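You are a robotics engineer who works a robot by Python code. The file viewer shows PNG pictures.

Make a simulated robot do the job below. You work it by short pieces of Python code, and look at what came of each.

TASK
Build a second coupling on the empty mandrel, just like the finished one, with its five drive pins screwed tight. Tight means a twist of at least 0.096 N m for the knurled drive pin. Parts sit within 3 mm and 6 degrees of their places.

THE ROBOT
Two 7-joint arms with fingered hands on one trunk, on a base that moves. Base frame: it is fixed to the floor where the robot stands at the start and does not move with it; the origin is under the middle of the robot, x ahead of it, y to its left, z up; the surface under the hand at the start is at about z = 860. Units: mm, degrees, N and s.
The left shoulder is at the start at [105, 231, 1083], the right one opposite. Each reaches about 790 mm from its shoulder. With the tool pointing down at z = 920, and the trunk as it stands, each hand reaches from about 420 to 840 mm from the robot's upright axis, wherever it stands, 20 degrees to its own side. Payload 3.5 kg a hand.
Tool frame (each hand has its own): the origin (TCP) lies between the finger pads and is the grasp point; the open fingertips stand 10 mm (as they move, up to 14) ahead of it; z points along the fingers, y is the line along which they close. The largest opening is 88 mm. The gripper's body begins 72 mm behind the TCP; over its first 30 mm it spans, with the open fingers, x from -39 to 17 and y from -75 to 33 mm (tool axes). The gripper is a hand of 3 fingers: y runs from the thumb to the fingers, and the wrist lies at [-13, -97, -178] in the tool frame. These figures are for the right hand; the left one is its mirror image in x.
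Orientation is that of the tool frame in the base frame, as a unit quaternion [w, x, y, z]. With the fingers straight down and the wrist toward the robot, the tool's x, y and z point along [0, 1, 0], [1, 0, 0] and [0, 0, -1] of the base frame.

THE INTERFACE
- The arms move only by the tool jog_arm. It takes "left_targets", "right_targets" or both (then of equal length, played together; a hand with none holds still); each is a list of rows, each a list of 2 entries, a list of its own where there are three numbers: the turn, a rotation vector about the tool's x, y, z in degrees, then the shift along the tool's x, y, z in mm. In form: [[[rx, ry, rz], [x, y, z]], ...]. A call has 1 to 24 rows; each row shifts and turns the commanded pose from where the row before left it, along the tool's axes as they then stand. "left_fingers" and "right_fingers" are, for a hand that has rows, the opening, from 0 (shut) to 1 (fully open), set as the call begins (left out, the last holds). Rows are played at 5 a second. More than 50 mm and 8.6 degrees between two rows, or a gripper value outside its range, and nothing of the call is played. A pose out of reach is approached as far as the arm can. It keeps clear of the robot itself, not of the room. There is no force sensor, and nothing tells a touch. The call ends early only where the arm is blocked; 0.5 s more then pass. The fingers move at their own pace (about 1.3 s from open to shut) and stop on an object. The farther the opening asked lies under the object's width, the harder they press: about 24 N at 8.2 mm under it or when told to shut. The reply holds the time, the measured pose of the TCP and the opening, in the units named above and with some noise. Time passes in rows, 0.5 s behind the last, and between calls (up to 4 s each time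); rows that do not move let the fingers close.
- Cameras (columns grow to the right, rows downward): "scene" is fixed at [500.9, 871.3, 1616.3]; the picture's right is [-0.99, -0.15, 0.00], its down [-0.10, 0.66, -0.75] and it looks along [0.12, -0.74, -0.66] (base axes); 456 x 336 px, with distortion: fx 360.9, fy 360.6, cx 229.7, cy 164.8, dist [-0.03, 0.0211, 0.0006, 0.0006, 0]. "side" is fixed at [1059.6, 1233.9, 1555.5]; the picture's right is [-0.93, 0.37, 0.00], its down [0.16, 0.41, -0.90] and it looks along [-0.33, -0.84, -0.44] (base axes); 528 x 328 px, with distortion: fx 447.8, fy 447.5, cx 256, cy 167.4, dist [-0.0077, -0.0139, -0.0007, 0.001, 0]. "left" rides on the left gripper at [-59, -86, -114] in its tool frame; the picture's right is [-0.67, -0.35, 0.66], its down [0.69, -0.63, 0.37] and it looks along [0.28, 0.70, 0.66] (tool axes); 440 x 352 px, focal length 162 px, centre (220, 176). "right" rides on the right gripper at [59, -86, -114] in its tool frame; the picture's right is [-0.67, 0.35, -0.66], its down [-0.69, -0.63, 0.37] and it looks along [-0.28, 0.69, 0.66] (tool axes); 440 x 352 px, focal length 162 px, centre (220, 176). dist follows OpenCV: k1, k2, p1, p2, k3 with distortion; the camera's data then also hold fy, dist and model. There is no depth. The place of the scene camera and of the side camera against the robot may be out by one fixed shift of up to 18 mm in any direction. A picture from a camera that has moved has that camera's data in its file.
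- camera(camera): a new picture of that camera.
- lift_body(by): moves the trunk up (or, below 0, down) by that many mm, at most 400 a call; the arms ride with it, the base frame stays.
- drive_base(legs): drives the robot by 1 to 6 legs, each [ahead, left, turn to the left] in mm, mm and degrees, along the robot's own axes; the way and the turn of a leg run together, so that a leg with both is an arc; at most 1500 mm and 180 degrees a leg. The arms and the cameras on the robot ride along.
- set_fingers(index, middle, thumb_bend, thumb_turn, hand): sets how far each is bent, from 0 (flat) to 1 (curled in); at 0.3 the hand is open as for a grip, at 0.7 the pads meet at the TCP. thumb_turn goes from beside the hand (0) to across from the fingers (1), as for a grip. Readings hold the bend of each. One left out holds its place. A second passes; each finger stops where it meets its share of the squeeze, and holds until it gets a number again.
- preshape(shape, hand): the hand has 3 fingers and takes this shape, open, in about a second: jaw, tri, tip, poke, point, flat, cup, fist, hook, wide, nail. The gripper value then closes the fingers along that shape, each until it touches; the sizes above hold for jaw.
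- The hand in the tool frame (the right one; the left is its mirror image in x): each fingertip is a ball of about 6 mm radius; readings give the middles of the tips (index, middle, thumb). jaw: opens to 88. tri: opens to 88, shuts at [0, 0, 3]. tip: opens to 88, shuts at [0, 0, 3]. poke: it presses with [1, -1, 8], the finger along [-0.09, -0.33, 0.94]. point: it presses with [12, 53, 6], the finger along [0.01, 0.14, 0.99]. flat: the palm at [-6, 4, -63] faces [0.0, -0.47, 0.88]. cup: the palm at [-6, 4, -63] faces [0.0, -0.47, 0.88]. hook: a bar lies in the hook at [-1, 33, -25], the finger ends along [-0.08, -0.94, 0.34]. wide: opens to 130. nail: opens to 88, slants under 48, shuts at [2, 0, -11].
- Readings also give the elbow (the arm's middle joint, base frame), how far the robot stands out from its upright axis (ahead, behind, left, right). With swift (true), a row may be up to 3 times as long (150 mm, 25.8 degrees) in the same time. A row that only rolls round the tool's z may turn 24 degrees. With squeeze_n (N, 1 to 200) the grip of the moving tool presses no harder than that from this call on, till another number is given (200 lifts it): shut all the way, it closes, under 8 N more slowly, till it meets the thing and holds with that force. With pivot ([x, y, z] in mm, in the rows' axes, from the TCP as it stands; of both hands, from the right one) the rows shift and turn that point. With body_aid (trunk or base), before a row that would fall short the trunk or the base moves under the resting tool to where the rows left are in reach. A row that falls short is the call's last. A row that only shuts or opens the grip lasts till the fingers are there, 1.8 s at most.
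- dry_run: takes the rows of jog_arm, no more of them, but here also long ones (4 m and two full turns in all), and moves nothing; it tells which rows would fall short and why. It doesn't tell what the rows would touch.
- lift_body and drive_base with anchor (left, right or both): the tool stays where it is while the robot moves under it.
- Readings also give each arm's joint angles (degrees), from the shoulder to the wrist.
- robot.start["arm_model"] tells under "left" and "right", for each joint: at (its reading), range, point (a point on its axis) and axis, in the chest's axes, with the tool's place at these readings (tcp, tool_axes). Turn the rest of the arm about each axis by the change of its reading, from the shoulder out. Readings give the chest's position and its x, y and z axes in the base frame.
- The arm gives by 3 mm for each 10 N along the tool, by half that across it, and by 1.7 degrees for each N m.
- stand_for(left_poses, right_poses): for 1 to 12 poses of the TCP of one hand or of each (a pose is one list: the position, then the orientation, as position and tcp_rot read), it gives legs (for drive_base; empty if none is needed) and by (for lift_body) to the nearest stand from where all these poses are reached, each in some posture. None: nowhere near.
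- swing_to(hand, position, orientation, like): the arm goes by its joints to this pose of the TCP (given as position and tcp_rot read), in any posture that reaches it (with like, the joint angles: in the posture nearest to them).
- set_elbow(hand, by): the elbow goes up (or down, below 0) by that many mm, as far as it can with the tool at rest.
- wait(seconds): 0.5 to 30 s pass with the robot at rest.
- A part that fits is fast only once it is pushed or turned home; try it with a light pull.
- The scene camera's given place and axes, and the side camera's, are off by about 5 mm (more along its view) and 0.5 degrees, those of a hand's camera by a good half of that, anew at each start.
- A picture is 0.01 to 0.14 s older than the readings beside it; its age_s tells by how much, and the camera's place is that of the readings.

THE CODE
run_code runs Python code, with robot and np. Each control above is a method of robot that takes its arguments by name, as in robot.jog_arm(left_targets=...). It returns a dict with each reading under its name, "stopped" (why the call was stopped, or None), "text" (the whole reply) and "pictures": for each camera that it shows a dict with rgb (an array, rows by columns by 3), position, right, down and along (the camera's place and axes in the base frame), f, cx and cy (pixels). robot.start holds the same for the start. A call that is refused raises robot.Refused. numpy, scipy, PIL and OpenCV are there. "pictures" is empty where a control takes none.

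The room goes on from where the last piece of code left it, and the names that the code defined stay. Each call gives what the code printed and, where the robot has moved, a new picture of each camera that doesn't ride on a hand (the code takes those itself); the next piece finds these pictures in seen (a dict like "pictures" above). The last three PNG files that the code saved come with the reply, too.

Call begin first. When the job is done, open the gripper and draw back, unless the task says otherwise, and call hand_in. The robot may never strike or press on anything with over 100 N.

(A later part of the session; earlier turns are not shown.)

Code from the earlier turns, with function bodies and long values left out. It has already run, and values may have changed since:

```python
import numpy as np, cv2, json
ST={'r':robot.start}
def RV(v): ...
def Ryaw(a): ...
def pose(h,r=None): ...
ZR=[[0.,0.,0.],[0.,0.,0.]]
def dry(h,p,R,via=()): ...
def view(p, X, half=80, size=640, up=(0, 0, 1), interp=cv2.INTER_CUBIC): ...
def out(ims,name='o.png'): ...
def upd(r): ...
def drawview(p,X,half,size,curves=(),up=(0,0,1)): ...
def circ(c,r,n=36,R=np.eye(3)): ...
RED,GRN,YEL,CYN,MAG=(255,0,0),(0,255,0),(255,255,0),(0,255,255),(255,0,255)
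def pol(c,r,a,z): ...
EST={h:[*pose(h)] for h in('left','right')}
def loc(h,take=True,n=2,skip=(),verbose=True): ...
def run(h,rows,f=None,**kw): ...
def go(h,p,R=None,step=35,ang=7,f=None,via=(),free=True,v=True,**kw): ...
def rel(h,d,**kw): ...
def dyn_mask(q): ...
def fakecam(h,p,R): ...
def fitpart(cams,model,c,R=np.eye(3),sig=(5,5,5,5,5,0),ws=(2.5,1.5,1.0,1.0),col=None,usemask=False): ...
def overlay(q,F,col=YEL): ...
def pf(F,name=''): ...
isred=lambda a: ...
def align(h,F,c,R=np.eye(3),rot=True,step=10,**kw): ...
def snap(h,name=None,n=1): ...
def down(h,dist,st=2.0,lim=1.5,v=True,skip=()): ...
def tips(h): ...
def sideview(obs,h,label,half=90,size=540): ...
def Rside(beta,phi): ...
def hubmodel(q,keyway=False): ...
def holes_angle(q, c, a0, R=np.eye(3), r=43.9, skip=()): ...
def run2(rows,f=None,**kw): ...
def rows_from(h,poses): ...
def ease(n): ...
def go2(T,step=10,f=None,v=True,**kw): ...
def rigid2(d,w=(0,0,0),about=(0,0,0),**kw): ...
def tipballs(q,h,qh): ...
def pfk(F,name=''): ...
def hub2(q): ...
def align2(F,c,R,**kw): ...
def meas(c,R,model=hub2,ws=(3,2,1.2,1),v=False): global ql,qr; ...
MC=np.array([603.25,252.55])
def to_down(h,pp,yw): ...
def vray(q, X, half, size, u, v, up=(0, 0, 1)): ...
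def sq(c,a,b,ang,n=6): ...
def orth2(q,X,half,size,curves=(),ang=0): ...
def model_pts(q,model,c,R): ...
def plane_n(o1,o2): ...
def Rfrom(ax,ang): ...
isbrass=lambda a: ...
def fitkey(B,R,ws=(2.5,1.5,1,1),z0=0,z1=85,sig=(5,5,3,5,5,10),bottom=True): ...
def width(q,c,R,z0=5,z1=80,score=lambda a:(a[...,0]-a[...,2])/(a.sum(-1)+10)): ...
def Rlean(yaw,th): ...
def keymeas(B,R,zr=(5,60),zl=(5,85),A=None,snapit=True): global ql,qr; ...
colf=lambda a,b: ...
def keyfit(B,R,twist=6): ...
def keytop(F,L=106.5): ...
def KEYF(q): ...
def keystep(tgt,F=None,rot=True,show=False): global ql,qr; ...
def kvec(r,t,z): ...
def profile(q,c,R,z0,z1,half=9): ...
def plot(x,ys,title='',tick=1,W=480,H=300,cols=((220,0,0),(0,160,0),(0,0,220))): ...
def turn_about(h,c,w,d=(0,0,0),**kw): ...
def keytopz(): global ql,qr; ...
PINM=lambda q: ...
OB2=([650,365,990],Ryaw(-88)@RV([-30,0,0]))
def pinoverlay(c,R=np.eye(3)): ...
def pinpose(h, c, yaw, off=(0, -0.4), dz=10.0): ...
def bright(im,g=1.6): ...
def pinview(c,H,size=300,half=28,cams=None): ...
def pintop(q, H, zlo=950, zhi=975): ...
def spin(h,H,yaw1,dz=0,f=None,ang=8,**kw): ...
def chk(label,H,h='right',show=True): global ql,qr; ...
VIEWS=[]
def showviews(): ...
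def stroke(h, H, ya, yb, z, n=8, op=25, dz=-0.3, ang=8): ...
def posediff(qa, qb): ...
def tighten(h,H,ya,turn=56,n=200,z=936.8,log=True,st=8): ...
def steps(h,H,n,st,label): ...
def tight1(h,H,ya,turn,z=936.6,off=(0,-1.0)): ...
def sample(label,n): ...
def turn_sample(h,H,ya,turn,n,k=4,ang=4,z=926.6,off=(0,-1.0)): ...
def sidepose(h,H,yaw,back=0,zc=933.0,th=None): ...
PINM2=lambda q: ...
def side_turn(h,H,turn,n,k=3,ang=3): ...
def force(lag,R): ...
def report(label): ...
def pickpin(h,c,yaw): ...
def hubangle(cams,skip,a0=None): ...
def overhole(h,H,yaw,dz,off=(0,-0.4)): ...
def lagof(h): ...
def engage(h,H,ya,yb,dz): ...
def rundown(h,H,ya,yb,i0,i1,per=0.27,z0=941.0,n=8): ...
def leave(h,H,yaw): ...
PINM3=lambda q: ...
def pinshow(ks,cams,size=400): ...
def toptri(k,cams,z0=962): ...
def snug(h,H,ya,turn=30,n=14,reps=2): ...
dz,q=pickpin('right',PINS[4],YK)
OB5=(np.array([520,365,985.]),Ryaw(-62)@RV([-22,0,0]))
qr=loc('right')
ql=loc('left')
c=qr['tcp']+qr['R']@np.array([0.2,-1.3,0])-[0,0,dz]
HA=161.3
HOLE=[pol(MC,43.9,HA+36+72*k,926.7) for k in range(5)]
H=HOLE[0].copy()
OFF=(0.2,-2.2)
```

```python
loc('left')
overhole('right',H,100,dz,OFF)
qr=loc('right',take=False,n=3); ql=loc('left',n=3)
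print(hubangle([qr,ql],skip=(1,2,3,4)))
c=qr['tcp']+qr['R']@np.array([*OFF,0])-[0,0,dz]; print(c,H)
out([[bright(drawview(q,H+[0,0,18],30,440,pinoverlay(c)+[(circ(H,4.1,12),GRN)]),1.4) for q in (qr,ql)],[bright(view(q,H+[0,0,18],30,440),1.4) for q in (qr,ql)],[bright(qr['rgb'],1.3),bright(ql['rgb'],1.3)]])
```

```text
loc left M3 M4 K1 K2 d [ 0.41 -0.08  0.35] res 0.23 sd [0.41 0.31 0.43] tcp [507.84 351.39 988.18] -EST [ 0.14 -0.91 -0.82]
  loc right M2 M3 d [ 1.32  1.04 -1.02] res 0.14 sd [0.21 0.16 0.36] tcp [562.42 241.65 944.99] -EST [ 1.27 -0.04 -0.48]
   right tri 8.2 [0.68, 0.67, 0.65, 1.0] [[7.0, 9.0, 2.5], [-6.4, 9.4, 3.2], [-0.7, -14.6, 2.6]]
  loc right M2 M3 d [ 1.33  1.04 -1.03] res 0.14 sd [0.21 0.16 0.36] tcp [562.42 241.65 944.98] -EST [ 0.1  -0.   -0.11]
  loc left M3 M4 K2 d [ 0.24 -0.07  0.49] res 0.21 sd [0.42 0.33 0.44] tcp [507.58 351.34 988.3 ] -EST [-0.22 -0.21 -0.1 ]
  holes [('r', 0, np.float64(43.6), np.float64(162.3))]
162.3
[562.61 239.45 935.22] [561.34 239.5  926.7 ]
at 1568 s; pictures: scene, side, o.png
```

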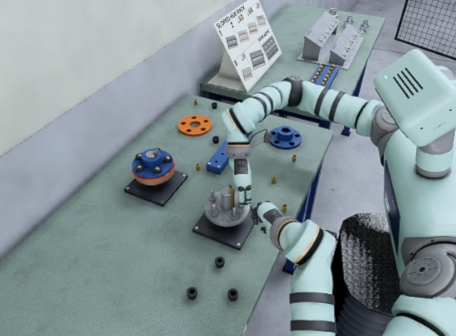

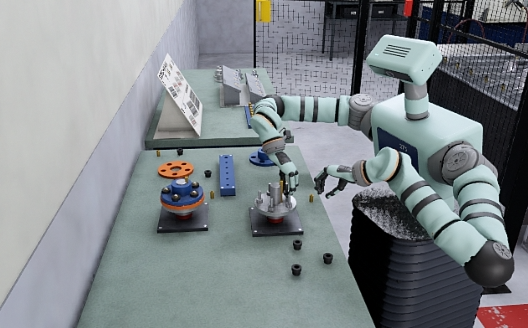

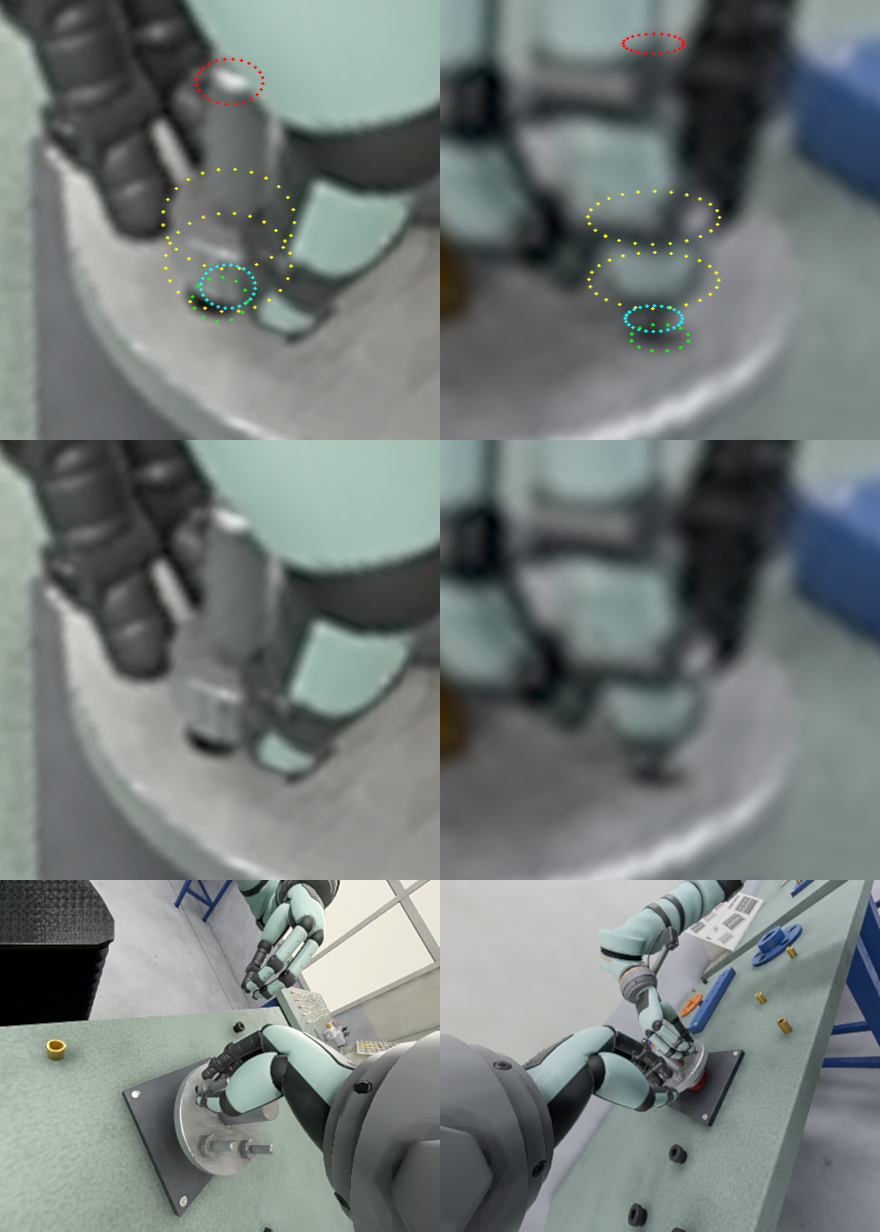

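```python
H=np.array([561.4,239.3,926.7])
go('right',*pinpose('right',H+[0,0,8.2],100,OFF,dz),v=False)
qr=loc('right',n=3); c=qr['tcp']+qr['R']@np.array([*OFF,0])-[0,0,dz]; print(c-H)
if np.abs((c-H)[:2]).max()>0.6:
    go('right',*pinpose('right',H+[0,0,8.0],100,OFF,dz),v=False)
    qr=loc('right',n=3); c=qr['tcp']+qr['R']@np.array([*OFF,0])-[0,0,dz]; print(c-H)
print(engage('right',H,150,88,dz)); showviews(); print(ST['r']['right_joint angles'])
```

```text
loc right M2 M3 d [ 0.61  1.35 -1.17] res 0.11 sd [0.2  0.16 0.35] tcp [560.59 241.57 944.85] -EST [-0.63  0.07  0.19]
[-0.64  0.07  8.38]
  loc right M2 M3 d [ 0.84  1.67 -0.95] res 0.1 sd [0.2  0.16 0.35] tcp [561.74 241.91 944.41] -EST [ 0.52  0.41 -0.05]
[0.51 0.41 7.94]
  down 943.2 [ 0.16 -1.02  0.1 ] 2
  down 941.8 [-0.17 -0.61 -0.42] 2
  down 940.6 [-0.34 -0.23  0.73] 2
  ccw [ 0.33 -1.38  0.99] 2
  cw [-1.4  -0.5  -0.18] 4 [[7.3, 7.1, 3.9], [-6.6, 9.8, 2.7], [-1.7, -14.6, 3.0]]
in yaw 88 z 940.37 lag [-1.4  -0.49 -0.18] 4 top 966.2 [[7.3, 7.1, 3.9], [-6.6, 9.8, 2.7], [-1.7, -14.6, 3.0]]
  pull: hand rose 1.37 of 4.0; lag [-0.76 -0.66 -2.81]
pull yaw 88 z 944.37 lag [-0.76 -0.66 -2.81] 4 top 966.75 [[7.2, 8.2, 3.1], [-7.8, 10.7, 2.9], [0.0, -15.0, 3.3]]
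1.3705369383246762
[81.7, 47.6, -44.1, 106.4, 121.9, -90.4, 10.6]
at 1576 s; pictures: scene, side, o.png
```

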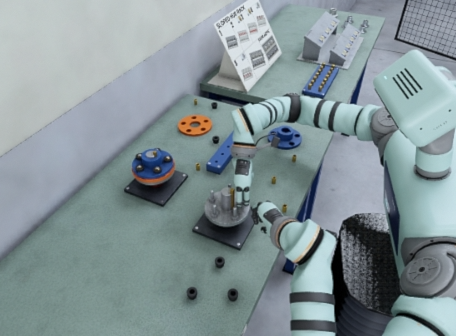

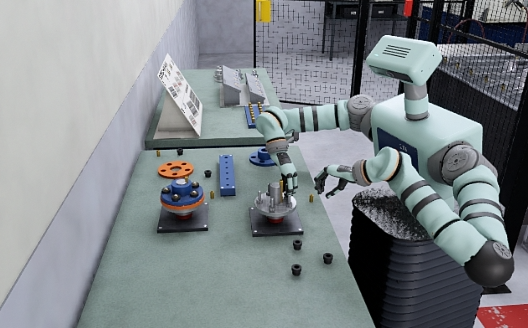

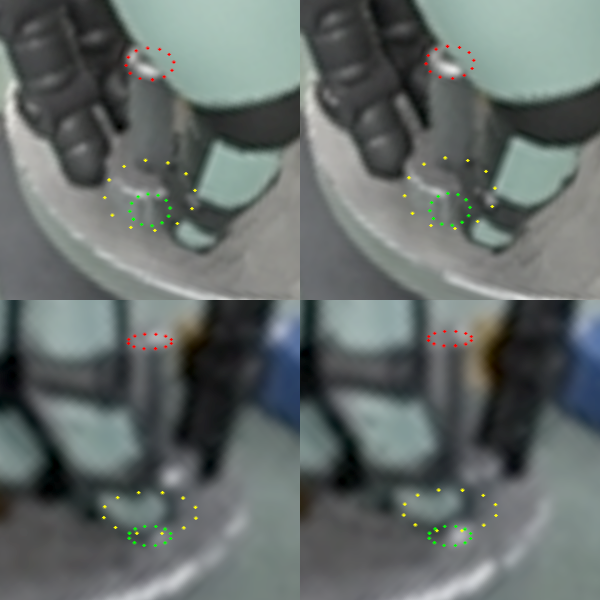

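```python
run('right',[ZR]*3,26/88); loc('right')
L=rundown('right',H,150,84,0,20,per=0.22,z0=941.0)
VIEWS.clear(); chk('after',H,'right'); showviews()
```

```text
loc right M2 M3 M4 F1 d [ 1.88  0.19 -1.19] res 0.21 sd [0.16 0.15 0.28] tcp [562.14 241.83 941.21] -EST [-0.09  0.06 -0.56]
0 966.05 [-0.6, -1.4] | 1 965.5 [-1.7, -2.0] | 2 965.65 [-0.6, -1.3] | 3 965.4 [1.8, 0.7] |   ! right hand out of reach, approached as far as the arm can : row 1 (row 1: joint 5 at its end (1 is at the shoulder); short by 3.0 mm and 1.0 degrees)
Traceback (most recent call last):
  File "code141", line 2, in <module>
    L=rundown('right',H,150,84,0,20,per=0.22,z0=941.0)
  File "code118", line 5, in rundown
    stroke(h,H,ya,yb,max(z0-per*i,937.0),n=n,dz=-0.2)
    ~~~~~~^^^^^^^^^^^^^^^^^^^^^^^^^^^^^^^^^^^^^^^^^^^
  File "code97", line 8, in stroke
    p,R=pinpose(h,np.r_[H[:2],z-10],ya); run(h,rows_from(h,[(p,R)]))
                                         ~~~^^^^^^^^^^^^^^^^^^^^^^^^
  File "code26", line 51, in run
    sync(h); raise RuntimeError('move fell short at %s'%pose(h)[0])
             ^^^^^^^^^^^^^^^^^^^^^^^^^^^^^^^^^^^^^^^^^^^^^^^^^^^^^^
RuntimeError: move fell short at [561.  239.6 940.2]
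at 1616 s; pictures: scene, side
```

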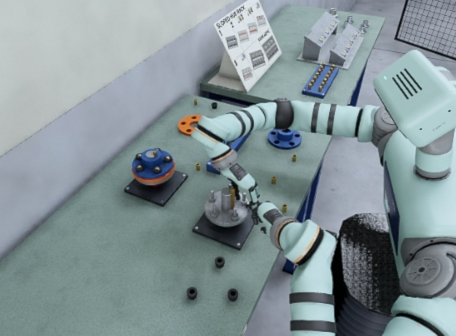

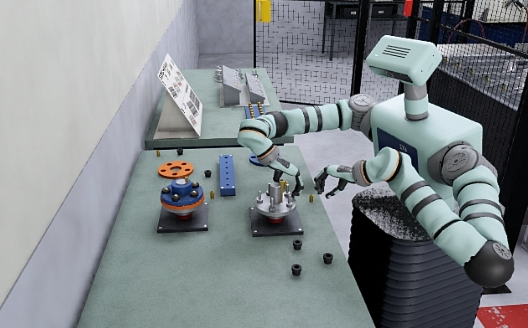

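```python
print(ST['r']['right_joint angles'],ST['r']['right_elbow']); tips('right')
loc('right'); spin('right',H,110,ang=8); loc('right')
print(ST['r']['right_joint angles'],ST['r']['right_elbow'])
print({k:v for k,v in robot.start['arm_model']['right'].items() if k!='joints'} if isinstance(robot.start['arm_model']['right'],dict) else '')
print([j['range'] for j in robot.start['arm_model']['right']['joints']])
```

```text
[92.4, 35.4, -52.3, 79.6, 163.8, -128.2, -33.8] [483.3, -27.8, 1043.0]
   right tri 25.5 [0.58, 0.59, 0.59, 1.0] [[8.4, 18.6, 2.4], [-8.2, 18.4, 4.1], [0.0, -19.5, 2.0]]
  loc right M2 M3 d [ 0.38  1.52 -0.36] res 0.1 sd [0.15 0.15 0.31] tcp [561.01 239.59 938.97] -EST [ 0.01 -0.01 -1.23]
  loc right M2 M3 d [ 1.56  1.15 -0.74] res 0.19 sd [0.21 0.17 0.34] tcp [561.87 240.21 938.92] -EST [ 0.58  0.45 -0.26]
[84.5, 44.5, -46.4, 97.0, 137.2, -98.8, -11.5] [465.2, -82.0, 1026.4]
{'at': [127.23, 80.17, -63.15, 109.58, -125.29, 119.91, -161.16], 'range': [[-66.0, 170.0], [-23.0, 147.0], [-147.0, 147.0], [2.0, 144.0], [-164.0, 164.0], [-164.0, 164.0], [-172.0, 172.0]], 'point': [[35.9, -173.0, 0.5], [51.7, -231.0, 31.1], [84.2, -300.5, 78.7], [170.3, -444.5, 209.6], [203.3, -380.9, 273.4], [245.3, -214.3, 364.4], [288.2, -214.3, 330.0]], 'axis': [[-0.0011, -0.9553, 0.2955], [0.6077, -0.2353, -0.7585], [0.3598, -0.7699, 0.5271], [-0.862, -0.0581, 0.5036], [0.2159, 0.8568, 0.4683], [0.2149, 0.8198, -0.5309], [0.7805, 0.0006, -0.6252]], 'slides': [False, False, False, False, False, False, False], 'tcp': [383.1, -201.5, 216.0], 'tool_axes': [[-0.0007, 1.0, 0.0002], [0.969, 0.0006, 0.247], [0.247, 0.0003, -0.969]]}
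Traceback (most recent call last):
  File "code142", line 5, in <module>
    print([j['range'] for j in robot.start['arm_model']['right']['joints']])
                               ~~~~~~~~~~~~~~~~~~~~~~~~~~~~~~~~~^^^^^^^^^^
KeyError: 'joints'
at 1617 s; pictures: scene, side
```

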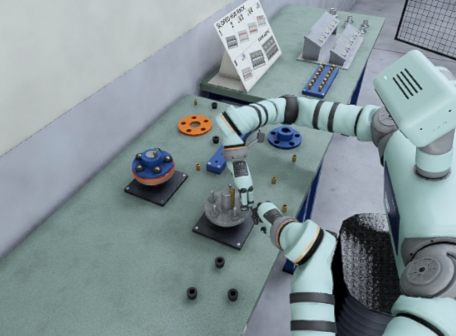

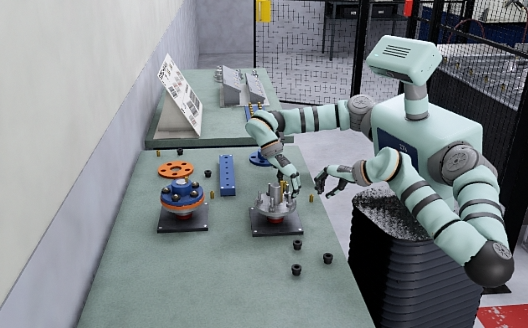

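```python
L=rundown('right',H,140,82,5,24,per=0.2,z0=941.0)
VIEWS.clear(); chk('after',H,'right'); showviews(); print(ST['r']['right_joint angles'],ST['r']['right_elbow'])
```

```text
5 965.15 [-0.9, 0.1] | 6 965.3 [-0.5, 1.4] | 7 964.95 [-0.2, -0.1] | 8 965.0 [-1.5, 0.0] | 9 966.4 [-0.5, -0.5] | 10 964.15 [-2.3, 0.3] | 11 964.05 [-1.6, 0.4] | 12 963.45 [-1.3, -0.1] | 13 965.65 [-2.1, 0.0] | 14 963.65 [-0.4, 0.0] | 15 963.0 [-2.2, 0.0] | 16 963.05 [-0.4, 0.5] | 17 962.8 [-2.3, 0.5] | 18 966.7 [0.3, 0.3] | 19 966.25 [0.3, 0.3] | 20 962.45 [-3.2, -0.6] | 21 965.9 [-2.4, 0.0] | 22 962.6 [0.0, 0.2] | 23 962.15 [-1.2, -1.5] | 
after yaw 82 z 936.80 lag [-0.41 -0.22 -1.07] 4 top 962.0 [[6.5, 10.4, 2.9], [-7.5, 11.6, 4.4], [-1.5, -13.1, 3.9]]
[89.2, 55.2, -57.0, 109.9, 118.6, -74.9, 11.6] [449.0, -119.3, 1065.2]
at 1756 s; pictures: scene, side, o.png
```

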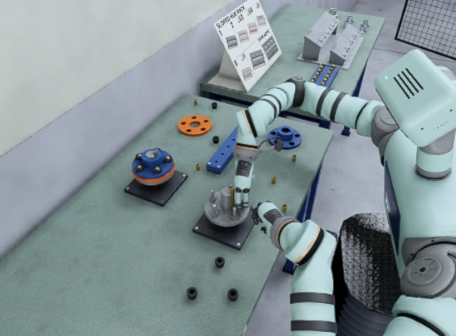

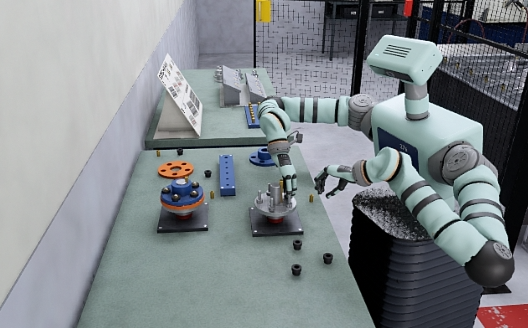

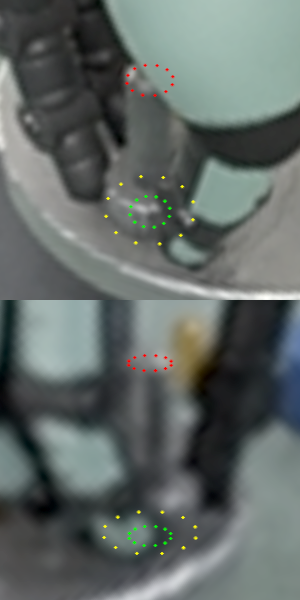

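```python
L=rundown('right',H,140,82,24,27,per=0.2,z0=941.0)
run('right',[ZR]*3,26/88)
Ts=snug('right',H,125,turn=30,n=14,reps=3)
VIEWS.clear(); chk('after',H,'right'); showviews()
```

```text
24 961.9 [0.5, 0.2] | 25 961.2 [-2.7, 0.2] | 26 960.45 [-2.3, -2.1] | 
  snug [-1.76 -0.9   0.13] [0.06 0.02 0.24] T 0.139 [[7.0, 9.6, 3.4], [-7.3, 12.4, 2.8], [-2.5, -11.5, 2.1]] 33830
  snug [-1.18 -0.31  0.36] [ 0.04 -0.05  0.22] T 0.128 [[7.6, 8.6, 2.8], [-7.2, 10.4, 3.6], [-3.5, -12.3, 2.8]] 33448
  snug [-0.69  0.05 -0.03] [ 0.01 -0.03  0.29] T 0.172 [[8.1, 6.9, 2.4], [-8.4, 10.2, 3.1], [-3.9, -11.5, 1.9]] 33612
after yaw 95 z 936.80 lag [ 0.56  0.37 -1.65] 3 top 960.55 [[7.7, 18.3, 3.1], [-7.3, 18.1, 2.7], [0.4, -18.9, 3.3]]
at 1804 s; pictures: scene, side, o.png
```

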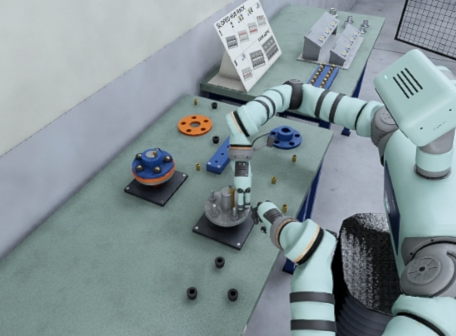

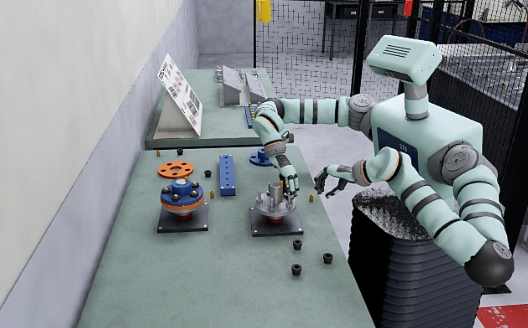

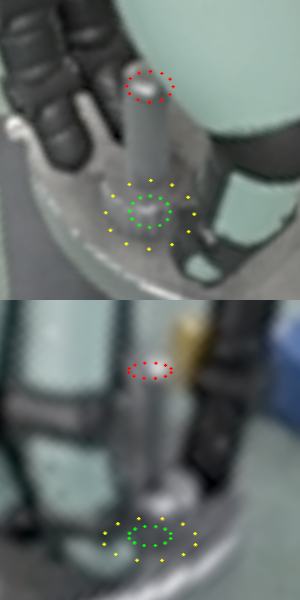

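```python
leave('right',H,105); rel('right',[0,0,20],v=False)
go('right',[560,130,1000],Ryaw(60),v=False)
go('left',*OB2,via=[(np.array([560,380,1010.]),Ryaw(-70)@RV([-25,0,0]))],v=False)
qr=loc('right',n=3); ql=loc('left',n=3)
for k in range(5):
    try:
        X,e=toptri(k,[qr,ql]); d=X[:2]-MC; print(k,X,e,round(np.linalg.norm(d),2),round((np.degrees(np.arctan2(d[1],d[0]))-36-72*k)%360,1))
    except Exception as ex: print(k,ex)
out([bright(view(q,np.r_[MC,945],75,520),1.3) for q in (qr,ql)])
import linecache
ks=[k for k in linecache.cache if k.startswith('code')]
hits=[k for k in ks if 'sidepose' in ''.join(linecache.cache[k][2])]
print(hits)
```

```text
loc right M2 M3 M4 F2 K1 K2 d [ 0.82  0.52 -1.1 ] res 0.15 sd [0.25 0.24 0.27] tcp [562.53 128.82 997.12] -EST [ 2.   -0.59 -2.84]
  loc left M1 M3 M4 F2 K1 K2 d [-1.38 -0.93 -1.31] res 0.11 sd [0.22 0.31 0.34] tcp [649.05 362.27 990.07] -EST [-0.6 -2.1  0. ]
0 [560.4  239.97 962.12] [0.22, 0.22] 44.66 160.4
1 [606.03 210.53 961.49] [2.26, 2.26] 42.11 165.8
2 [643.67 239.23 962.99] [0.25, 0.25] 42.56 161.8
3 [629.29 286.99 961.96] [0.33, 0.33] 43.18 160.9
4 [577.62 288.79 962.29] [0.32, 0.32] 44.39 161.3
['code109', 'code110', 'code111', 'code129', 'code145']
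at 1812 s; pictures: scene, side, o.png
```

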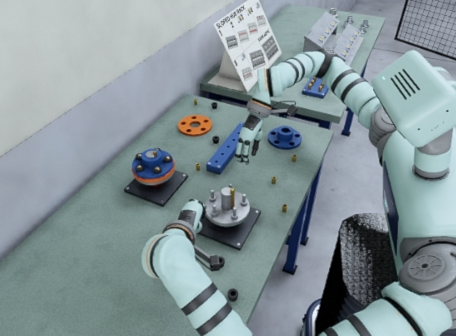

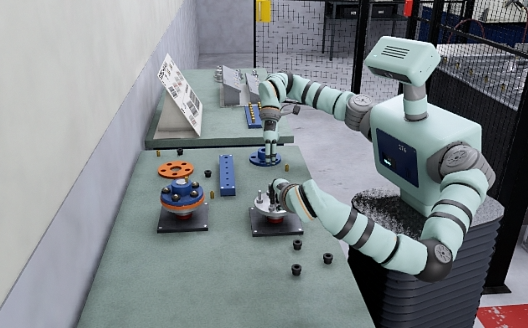

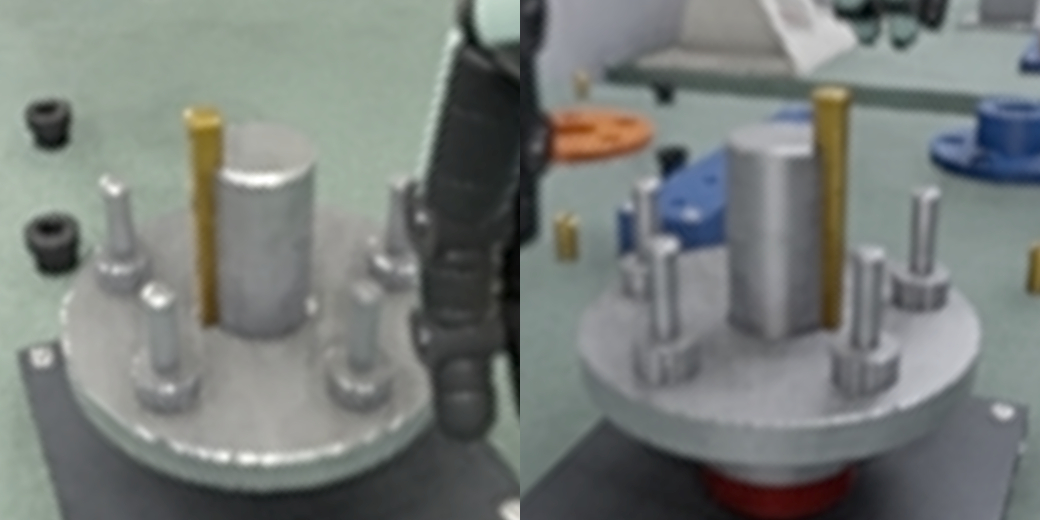

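```python
HA=161.1
HOLE=[pol(MC,43.9,HA+36+72*k,926.7) for k in range(5)]
def avgtips(h,n=4):
    T=[ST['r'][h+'_fingertips']]
    for i in range(n-1): upd(robot.wait(seconds=0.5)); T.append(ST['r'][h+'_fingertips'])
    return np.mean(T,0)
def ts_setup(h,H,yaw,ahead=2.0,z=936.6):
    R=Ryaw(yaw)
    go(h,np.r_[H[:2],1012],R,f=26/88,v=False); loc(h,verbose=False)
    go(h,np.r_[H[:2],965],R,v=False,step=15); loc(h,verbose=False)
    go(h,np.r_[H[:2],942],R,v=False,step=8); loc(h,verbose=False)
    p=np.r_[H[:2],z]+R@np.array([ahead,3.5,0])
    go(h,p,R,v=False); q=loc(h,verbose=False)
    if np.abs(q['tcp']-p).max()>0.6: go(h,p,R,v=False); q=loc(h,verbose=False)
    q=loc(h,n=3); t=avgtips(h)[2]; print('  ball rel pin (tool axes)',R.T@(q['tcp']+q['R']@t-H),ST['r'][h+'_joint angles'])
    return q,EST[h][0].copy()
def ts_report(h,H,q0,p0,label,n=3):
    R=EST[h][1]; q=snap(h,n=2); q['mask']=q0['mask']; x=posediff(q0,dict(q,**{k:q0[k] for k in ()}))[0]
    t=avgtips(h,n)[2]; lag=R.T@(x[:3]-(EST[h][0]-p0)); F=-lag*np.array([6.67,6.67,3.33])
    b=R.T@(q0['tcp']+x[:3]+RV(x[3:])@q0['R']@t-H); nn=b[:2]/np.linalg.norm(b[:2])
    N=-F[:2]@nn; Ft=nn[0]*F[1]-nn[1]*F[0]
    print(label,'F',F.round(1),'thumb',t.round(1),'ball',b.round(1),'N %.1f Ft %.1f T %.3f'%(N,Ft,Ft*0.0085),'rot',x[3:].round(2))
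    return q,F,b,N,Ft
h='right'; H=HOLE[0].copy()
q0,p0=ts_setup(h,H,122)
R_=EST[h][1]; ex,ey=R_[:,0].copy(),R_[:,1].copy()
for i,d in enumerate((3,3,2,2,2)):
    rel(h,ey*d,v=False,free=False); q,F,b,N,Ft=ts_report(h,H,q0,p0,'in')
    if N>28: break
q=loc(h,take=False)
out([bright(drawview(q_,H+[0,0,8],30,400,[]),1.3) for q_ in (q0,q)])
```

```text
loc right M2 M3 d [ 0.81  1.54 -1.22] res 0.21 sd [0.2  0.17 0.33] tcp [557.76 241.55 936.04] -EST [ 0.01 -0.   -0.11]
  ball rel pin (tool axes) [  1.34 -16.57  -7.34] [91.6, 45.6, -56.8, 92.4, 147.4, -98.2, -26.4]
in F [-2.  -5.1  1.5] thumb [ -0.5 -20.8   3.1] ball [  1.8 -13.6  -6.7] N -4.8 Ft -2.6 T -0.022 rot [ 0.06 -0.02  0.  ]
in F [-0.1  2.8  0.7] thumb [ -0.3 -21.3   3.4] ball [  1.7 -12.3  -6.2] N 2.8 Ft 0.3 T 0.002 rot [-0.04 -0.04  0.  ]
in F [-0.6 11.2  1.3] thumb [  0.3 -21.1   2.7] ball [  2.3 -11.4  -7.2] N 11.1 Ft 1.7 T 0.014 rot [-0.11 -0.1  -0.06]
in F [-2.2 23.9  0.4] thumb [  0.  -20.5   3.1] ball [  2.3 -10.7  -6.5] N 23.8 Ft 2.9 T 0.025 rot [-0.07 -0.11 -0.1 ]
in F [-0.4 33.1  0.8] thumb [  0.4 -21.3   2.9] ball [  2.4 -10.9  -6.8] N 32.4 Ft 6.8 T 0.058 rot [-0.13 -0.19 -0.16]
  loc right M3 d [ 0.86 -0.39 -0.26] res 0.04 sd [0.21 0.32 0.75] tcp [554.41 247.25 936.57] -EST [ 3.06 -4.44  0.58]
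at 1827 s; pictures: scene, side, o.png
```

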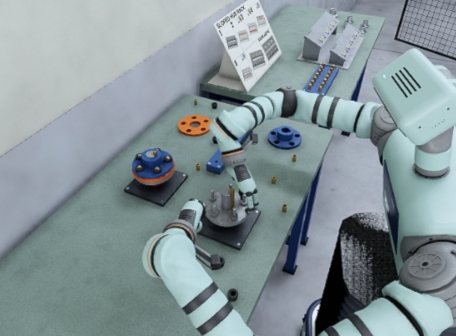

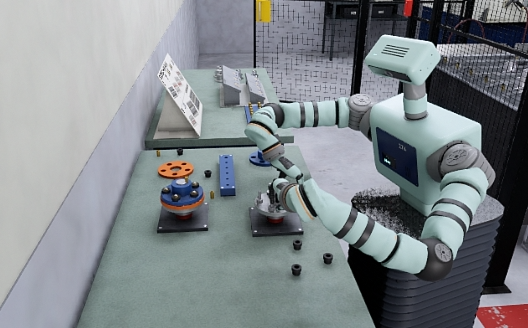

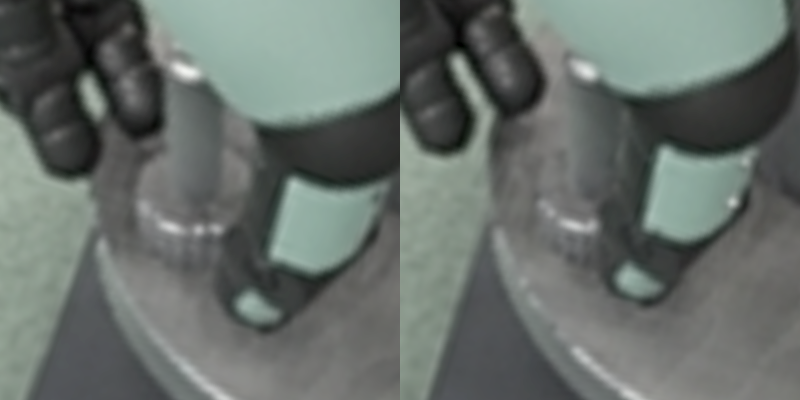

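```python
for i in range(6):
    rel(h,ex*1.5,v=False,free=False); q,F,b,N,Ft=ts_report(h,H,q0,p0,'x%d'%i)
    if Ft>20 or b[0]>6.5: break
qa=loc(h,take=False,verbose=False,n=2); ta=avgtips(h)[2]
out([bright(drawview(q_,H+[0,0,8],30,400,[]),1.3) for q_ in (q0,qa)])
```

```text
x0 F [ 1.5 38.8  0.2] thumb [ -1.1 -21.1   2.6] ball [  2.1 -11.5  -7. ] N 37.9 Ft 8.6 T 0.073 rot [-0.12 -0.2  -0.2 ]
x1 F [ 3.9 36.   1.7] thumb [ -0.8 -21.4   2.9] ball [  3.7 -11.3  -7.1] N 33.1 Ft 14.8 T 0.126 rot [-0.1  -0.23 -0.23]
x2 F [ 9.4 37.8  0.6] thumb [ -1.  -19.9   3. ] ball [  4.1 -10.1  -6.6] N 31.5 Ft 22.9 T 0.195 rot [-0.03 -0.23 -0.18]
at 1833 s; pictures: scene, side, o.png
```

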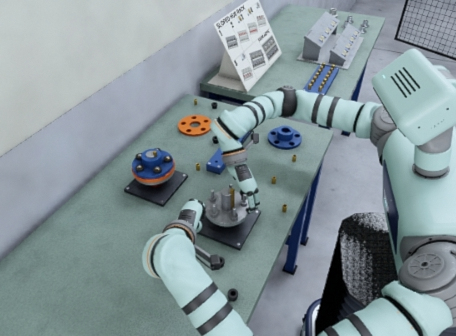

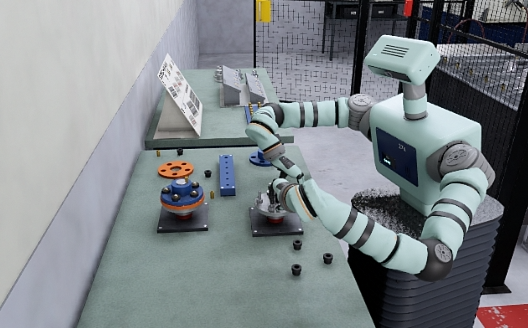

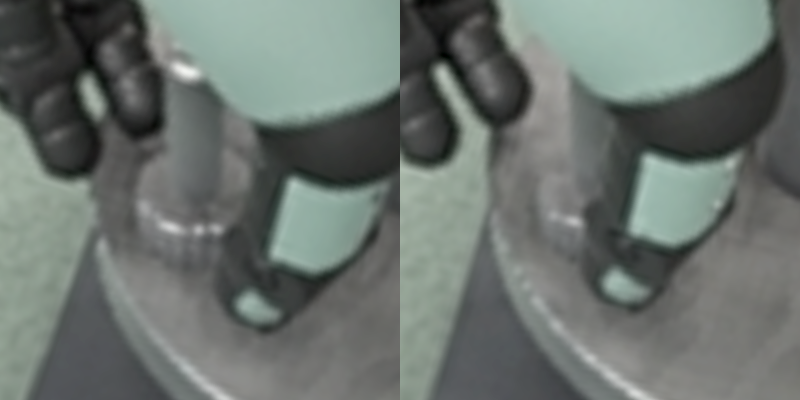

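```python
rel(h,ex*1.2,v=False,free=False); q,F,b,N,Ft=ts_report(h,H,q0,p0,'x3',n=5)
qa=loc(h,take=False,verbose=False,n=2)
run(h,[ZR]*5,46/88); qb=loc(h,take=False,verbose=False,n=2); x=posediff(qb,qa)[0]; Fw=-(R_.T@x[:3])*np.array([6.67,6.67,3.33]); nn=b[:2]/np.linalg.norm(b[:2])
print('spring-back force',Fw.round(1),'Ft',nn[0]*Fw[1]-nn[1]*Fw[0],'N',-Fw[:2]@nn); tips(h)
out([bright(drawview(q_,H+[0,0,8],30,400,[]),1.3) for q_ in (qa,qb)])
```

```text
x3 F [  1.6 -16.1  -0.4] thumb [  2.5 -12.9   1.3] ball [ 9.9  4.9 -8. ] N 5.8 Ft -15.1 T -0.128 rot [-0.04  0.    0.02]
spring-back force [-20.7 -51.9   7.3] Ft -37.29245573509077 N 41.65965267823116
   right tri 46.1 [0.49, 0.49, 0.5, 1.0] [[6.7, 29.4, 4.1], [-7.5, 29.1, 2.2], [-0.5, -30.0, 2.8]]
at 1838 s; pictures: scene, side, o.png
```

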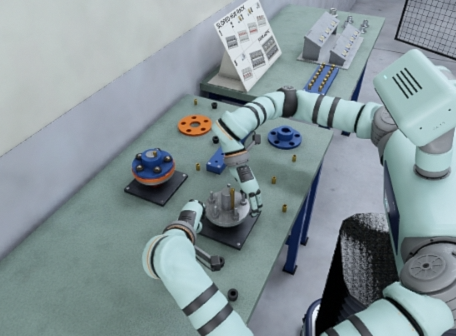

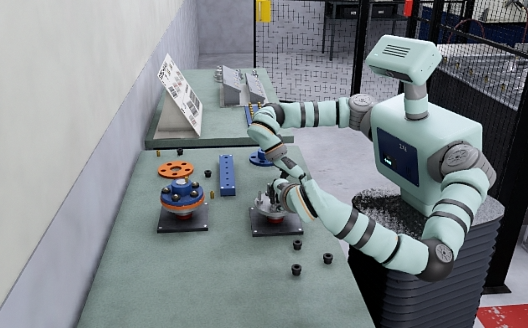

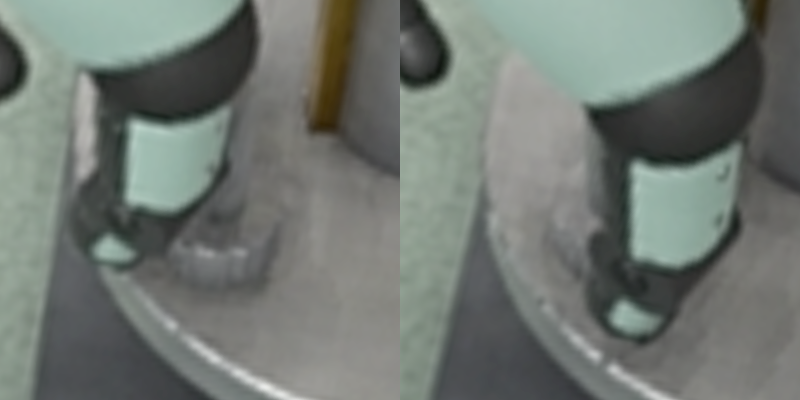

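```python
print('cmd',R_.T@(EST[h][0]-H))
for nm,q_ in (('q0',q0),('qa',qa),('qb',qb)): print(nm,R_.T@(q_['tcp']-H),q_['nlm'],q_['tips'][2])
print('read',R_.T@(pose(h)[0]-H))
qn=loc(h,take=False,n=3); print(R_.T@(qn['tcp']-H)); print(posediff(qb,qa)); print(posediff(qb,qn))
ql=loc('left',take=False)
out([[bright(drawview(q_,H+[0,0,15],45,440,[]),1.3) for q_ in (qn,ql)],[bright(qa['rgb'],1.3),bright(qb['rgb'],1.3)]])
```

```text
cmd [ 7.65 15.44 -9.39]
q0 [ 1.95  3.44 -9.37] 2 [ -0.8 -20.7   1.5]
qa [ 10.84  22.67 -12.67] 1 [  0.9 -16.1   2.3]
qb [ 7.43 15.27 -9.42] 1 [ -0.5 -30.    2.8]
read [ 7.24 13.71 -9.79]
  loc right M3 d [1.85 0.59 0.05] res 0.07 sd [0.2  0.31 0.75] tcp [546.81 248.61 936.01] -EST [ 0.28 -0.02  0.03]
[ 7.43 15.27 -9.42]
(array([-6.8 ,  4.93,  2.14,  0.06,  0.25, -0.08]), array([0.05, 0.05, 0.05, 0.04, 0.03, 0.01]), 27799, 0.36)
(array([ 0.  , -0.  , -0.01,  0.  ,  0.  , -0.  ]), array([0.01, 0.01, 0.01, 0.01, 0.01, 0.  ]), 29220, 0.1)
  loc left M1 M3 M4 K1 K2 d [-0.83 -0.13 -0.04] res 0.07 sd [0.22 0.32 0.35] tcp [649.25 363.28 989.94] -EST [ 0.15  0.67 -0.13]
at 1838 s; pictures: o.png
```

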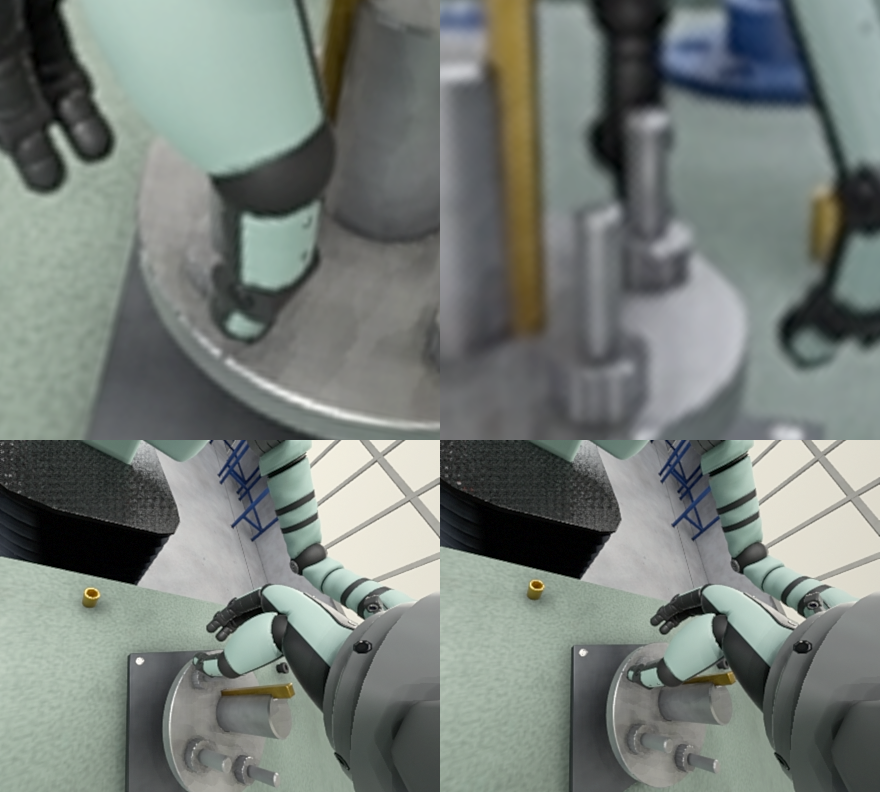

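```python
go(h,np.r_[H[:2],937]+R_@np.array([2,6,0]),R_,v=False); go(h,np.r_[H[:2],937],R_,f=26/88,v=False); run(h,[ZR]*2); loc(h)
Ts=snug('right',H,125,turn=30,n=14,reps=2)
def tstroke(h,H,yaw,ahead=0.8,Nt=35,Ftt=17.5,z=936.3):
    R=Ryaw(yaw); spin(h,H,yaw,ang=10); loc(h,verbose=False)
    p=np.r_[H[:2],z]+R@np.array([ahead,3.5,0])
    go(h,p,R,v=False); q=loc(h,verbose=False)
    if np.abs(q['tcp']-p).max()>0.6: go(h,p,R,v=False); q=loc(h,verbose=False)
    q0=loc(h,n=3,verbose=False); t=avgtips(h)[2]; print('  ball rel pin',(R.T@(q0['tcp']+q0['R']@t-H)).round(1),q0['nlm']); p0=EST[h][0].copy()
    R=EST[h][1]; ex,ey=R[:,0].copy(),R[:,1].copy(); N=0; tot=0
    while N<Nt-3 and tot<17:
        d=6 if tot==0 else float(np.clip((Nt-N)/5.5,0.8,2.5)); tot+=d
        rel(h,ey*d,v=False,free=False); q,F,b,N,Ft=ts_report(h,H,q0,p0,'  in %.1f'%tot,n=2)
    for i in range(8):
        if Ft>=Ftt or Ft>0.58*N or b[0]>4.6: break
        rel(h,ex*1.0,v=False,free=False); q,F,b,N,Ft=ts_report(h,H,q0,p0,'  x%d'%(i+1),n=3)
    qa=loc(h,take=False,verbose=False,n=2)
    run(h,[ZR]*5,50/88); qb=loc(h,take=False,verbose=False,n=2); x=posediff(qb,qa)[0]; Fw=-(R.T@x[:3])*np.array([6.67,6.67,3.33]); nn=b[:2]/np.linalg.norm(b[:2])
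    Ft2=nn[0]*Fw[1]-nn[1]*Fw[0]; print('  spring-back F',Fw.round(1),'N %.1f Ft %.1f T %.3f'%(-Fw[:2]@nn,Ft2,Ft2*0.0085))
    go(h,np.r_[H[:2],937.3],R,v=False); run(h,[ZR]*3,26/88)
    return q0,qa,qb
Q=tstroke(h,H,120)
out([bright(drawview(q_,H+[0,0,8],30,400,[]),1.3) for q_ in Q])
```

```text
loc right M2 M3 d [ 1.07  1.26 -0.69] res 0.14 sd [0.18 0.16 0.31] tcp [560.65 240.33 936.91] -EST [-0.64  0.69 -0.09]
  snug [ 0.11  0.51 -0.46] [0.06 0.01 0.15] T 0.091 [[8.0, 5.8, 3.2], [-7.4, 8.1, 2.9], [-2.7, -16.4, 2.0]] 33561
  snug [-0.08  0.63 -0.27] [ 0.04 -0.    0.16] T 0.094 [[7.9, 5.6, 3.3], [-8.3, 5.6, 3.6], [-4.2, -15.0, 2.7]] 33563
  ball rel pin [ -0.2 -16.3  -8.9] 1
  in 6.0 F [-0.3 12.2 -0.4] thumb [  0.  -21.8   2.4] ball [ -0.6 -13.6  -9.4] N 12.2 Ft -0.8 T -0.007 rot [-0.05 -0.07 -0.04]
  in 8.5 F [ 2.5 20.5 -0.2] thumb [  0.7 -22.    3.5] ball [ -0.3 -12.5  -8.3] N 20.5 Ft 2.0 T 0.017 rot [-0.04 -0.06 -0.07]
  in 11.0 F [ 1.5 29.9 -0. ] thumb [ -0.  -22.4   3.2] ball [ -0.9 -11.8  -8.7] N 29.9 Ft -0.7 T -0.006 rot [-0.11 -0.15 -0.11]
  in 11.9 F [ 2.6 41.4 -0.6] thumb [ -0.  -21.8   3. ] ball [ -1.1 -12.1  -8.7] N 41.4 Ft -1.0 T -0.009 rot [-0.07 -0.17 -0.09]
  x1 F [ 7.3 47.8 -0.9] thumb [ -1.8 -21.3   2.7] ball [ -2.5 -12.5  -9. ] N 48.3 Ft -2.2 T -0.019 rot [-0.12 -0.19 -0.11]
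  x2 F [ 9.2 45.7 -0.1] thumb [ -0.3 -20.7   3. ] ball [ -0.3 -11.6  -8.9] N 46.0 Ft 7.9 T 0.068 rot [-0.13 -0.21 -0.14]
  x3 F [10.5 48.4 -0.3] thumb [ -1.3 -20.3   2.8] ball [ -0.5 -11.6  -9.1] N 48.8 Ft 8.5 T 0.072 rot [-0.12 -0.22 -0.13]
  x4 F [10.2 48.  -0.4] thumb [ -1.7 -21.6   2.9] ball [  0.1 -12.8  -8.9] N 47.9 Ft 10.7 T 0.091 rot [-0.08 -0.24 -0.06]
  x5 F [13.  44.5 -0.4] thumb [ -1.7 -21.6   2.9] ball [  0.7 -12.3  -8.9] N 43.7 Ft 15.5 T 0.132 rot [-0.06 -0.27 -0.03]
  x6 F [16.5 44.8 -0.1] thumb [  4.  -10.   -0.2] ball [  6.8  -0.7 -12.1] N -11.8 Ft 46.2 T 0.393 rot [-0.14 -0.28  0.04]
  spring-back F [-16.4 -26.2   5.9] N 13.6 Ft -27.7 T -0.236
at 1877 s; pictures: scene, side, o.png
```

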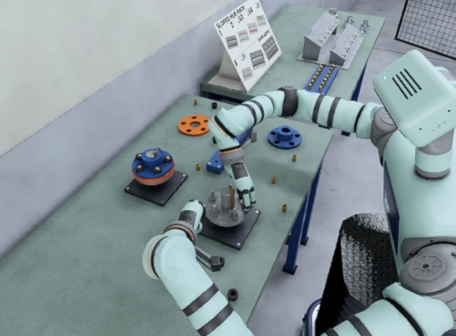

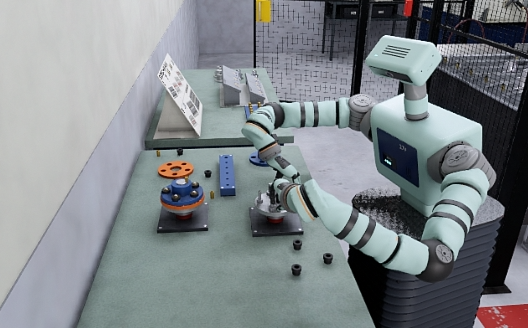

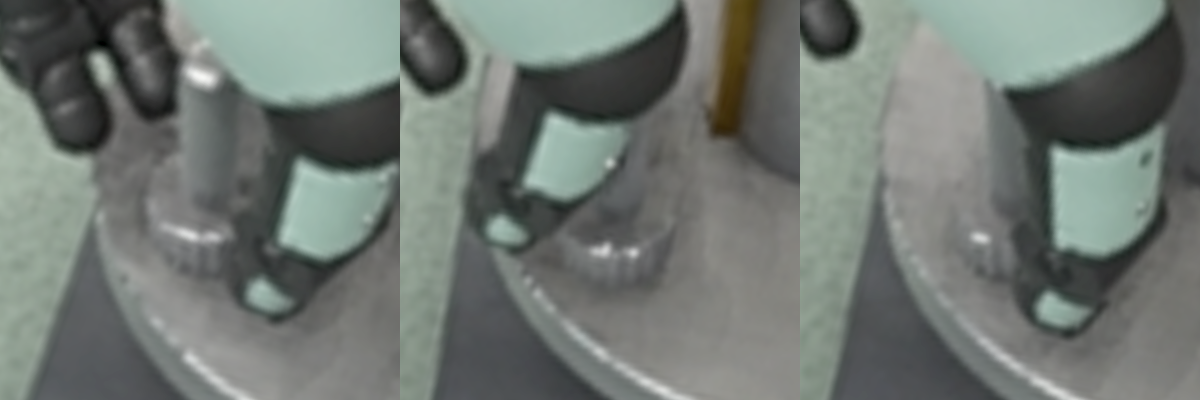

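```python
def tstroke(h,H,yaw,Nt=31,z=935.8,slow=4.2,ahead=0.0):
    R=Ryaw(yaw); spin(h,H,yaw,ang=10); loc(h,verbose=False)
    p=np.r_[H[:2],z]+R@np.array([ahead,3.0,0])
    go(h,p,R,v=False); q=loc(h,verbose=False)
    if np.abs(q['tcp']-p).max()>0.6: go(h,p,R,v=False); q=loc(h,verbose=False)
    q0=loc(h,n=3,verbose=False); t=avgtips(h)[2]; print('  ball rel pin',(R.T@(q0['tcp']+q0['R']@t-H)).round(1),q0['nlm']); p0=EST[h][0].copy()
    R=EST[h][1]; ex,ey=R[:,0].copy(),R[:,1].copy(); N=0; tot=0
    while N<Nt-3.5 and tot<17:
        d=6 if tot==0 else float(np.clip((Nt-N)/5.5,0.8,3)); tot+=d
        rel(h,ey*d,v=False,free=False); q,F,b,N,Ft=ts_report(h,H,q0,p0,'  in %.1f'%tot,n=2)
    rel(h,ex*(slow-1.4),v=False,free=False); q,F,b,N,Ft=ts_report(h,H,q0,p0,'  x',n=3)
    rel(h,ex*1.4,v=False,free=False); q,F,b,N,Ft=ts_report(h,H,q0,p0,'  x',n=3)
    qa=loc(h,take=False,verbose=False,n=1)
    run(h,[[[0,0,0],[5.0,0,0]],[[0,0,0],[8.0,0,0]],ZR]); qb=loc(h,take=False,verbose=False,n=2); print('  after: lag',(R.T@(qb['tcp']-EST[h][0])).round(1),ST['r'][h+'_fingertips'][2])
    # back round the collar without touching it
    run(h,[ZR]*3,44/88)
    go(h,np.r_[H[:2],937.3],R,via=[(np.r_[H[:2],937.3]+R@np.array([17,0,0]),R)],step=8,v=False); run(h,[ZR]*3,26/88)
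    return q0,qa,qb
Q=tstroke(h,H,108)
out([bright(drawview(q_,H+[0,0,8],30,400,[]),1.3) for q_ in Q])
```

```text
ball rel pin [ -0.8 -16.8  -9.3] 1
  in 6.0 F [-1.1  2.1 -0. ] thumb [ -0.5 -23.1   2.3] ball [ -0.2 -14.9  -9.2] N 2.0 Ft -1.2 T -0.010 rot [ 0.08  0.11 -0.07]
  in 9.0 F [-2.6 16.  -1. ] thumb [ -0.5 -23.1   2.3] ball [  0. -14.  -9.] N 16.0 Ft -2.6 T -0.022 rot [-0.13  0.04 -0.16]
  in 11.7 F [-1.9 26.1 -1.4] thumb [  0.7 -22.9   3.8] ball [  1.1 -12.6  -7.4] N 26.1 Ft 0.4 T 0.004 rot [-0.21 -0.09 -0.2 ]
  in 12.6 F [-1.3 34.5 -1.3] thumb [  0.1 -22.1   2.6] ball [  0.4 -12.1  -8.6] N 34.5 Ft -0.1 T -0.001 rot [-0.19 -0.09 -0.2 ]
  x F [ 6.4 42.8 -1.8] thumb [ -1.  -20.5   2.8] ball [  0.9 -11.8  -8.3] N 42.2 Ft 9.8 T 0.083 rot [-0.2  -0.17 -0.22]
  x F [14.5 42.8 -0.9] thumb [ -1.  -20.6   3. ] ball [  1.1 -11.9  -8.3] N 41.2 Ft 18.5 T 0.157 rot [ 0.03 -0.1  -0.18]
  after: lag [0.2 0.3 2.8] [0.7, -18.8, 1.7]
at 1894 s; pictures: scene, side, o.png
```

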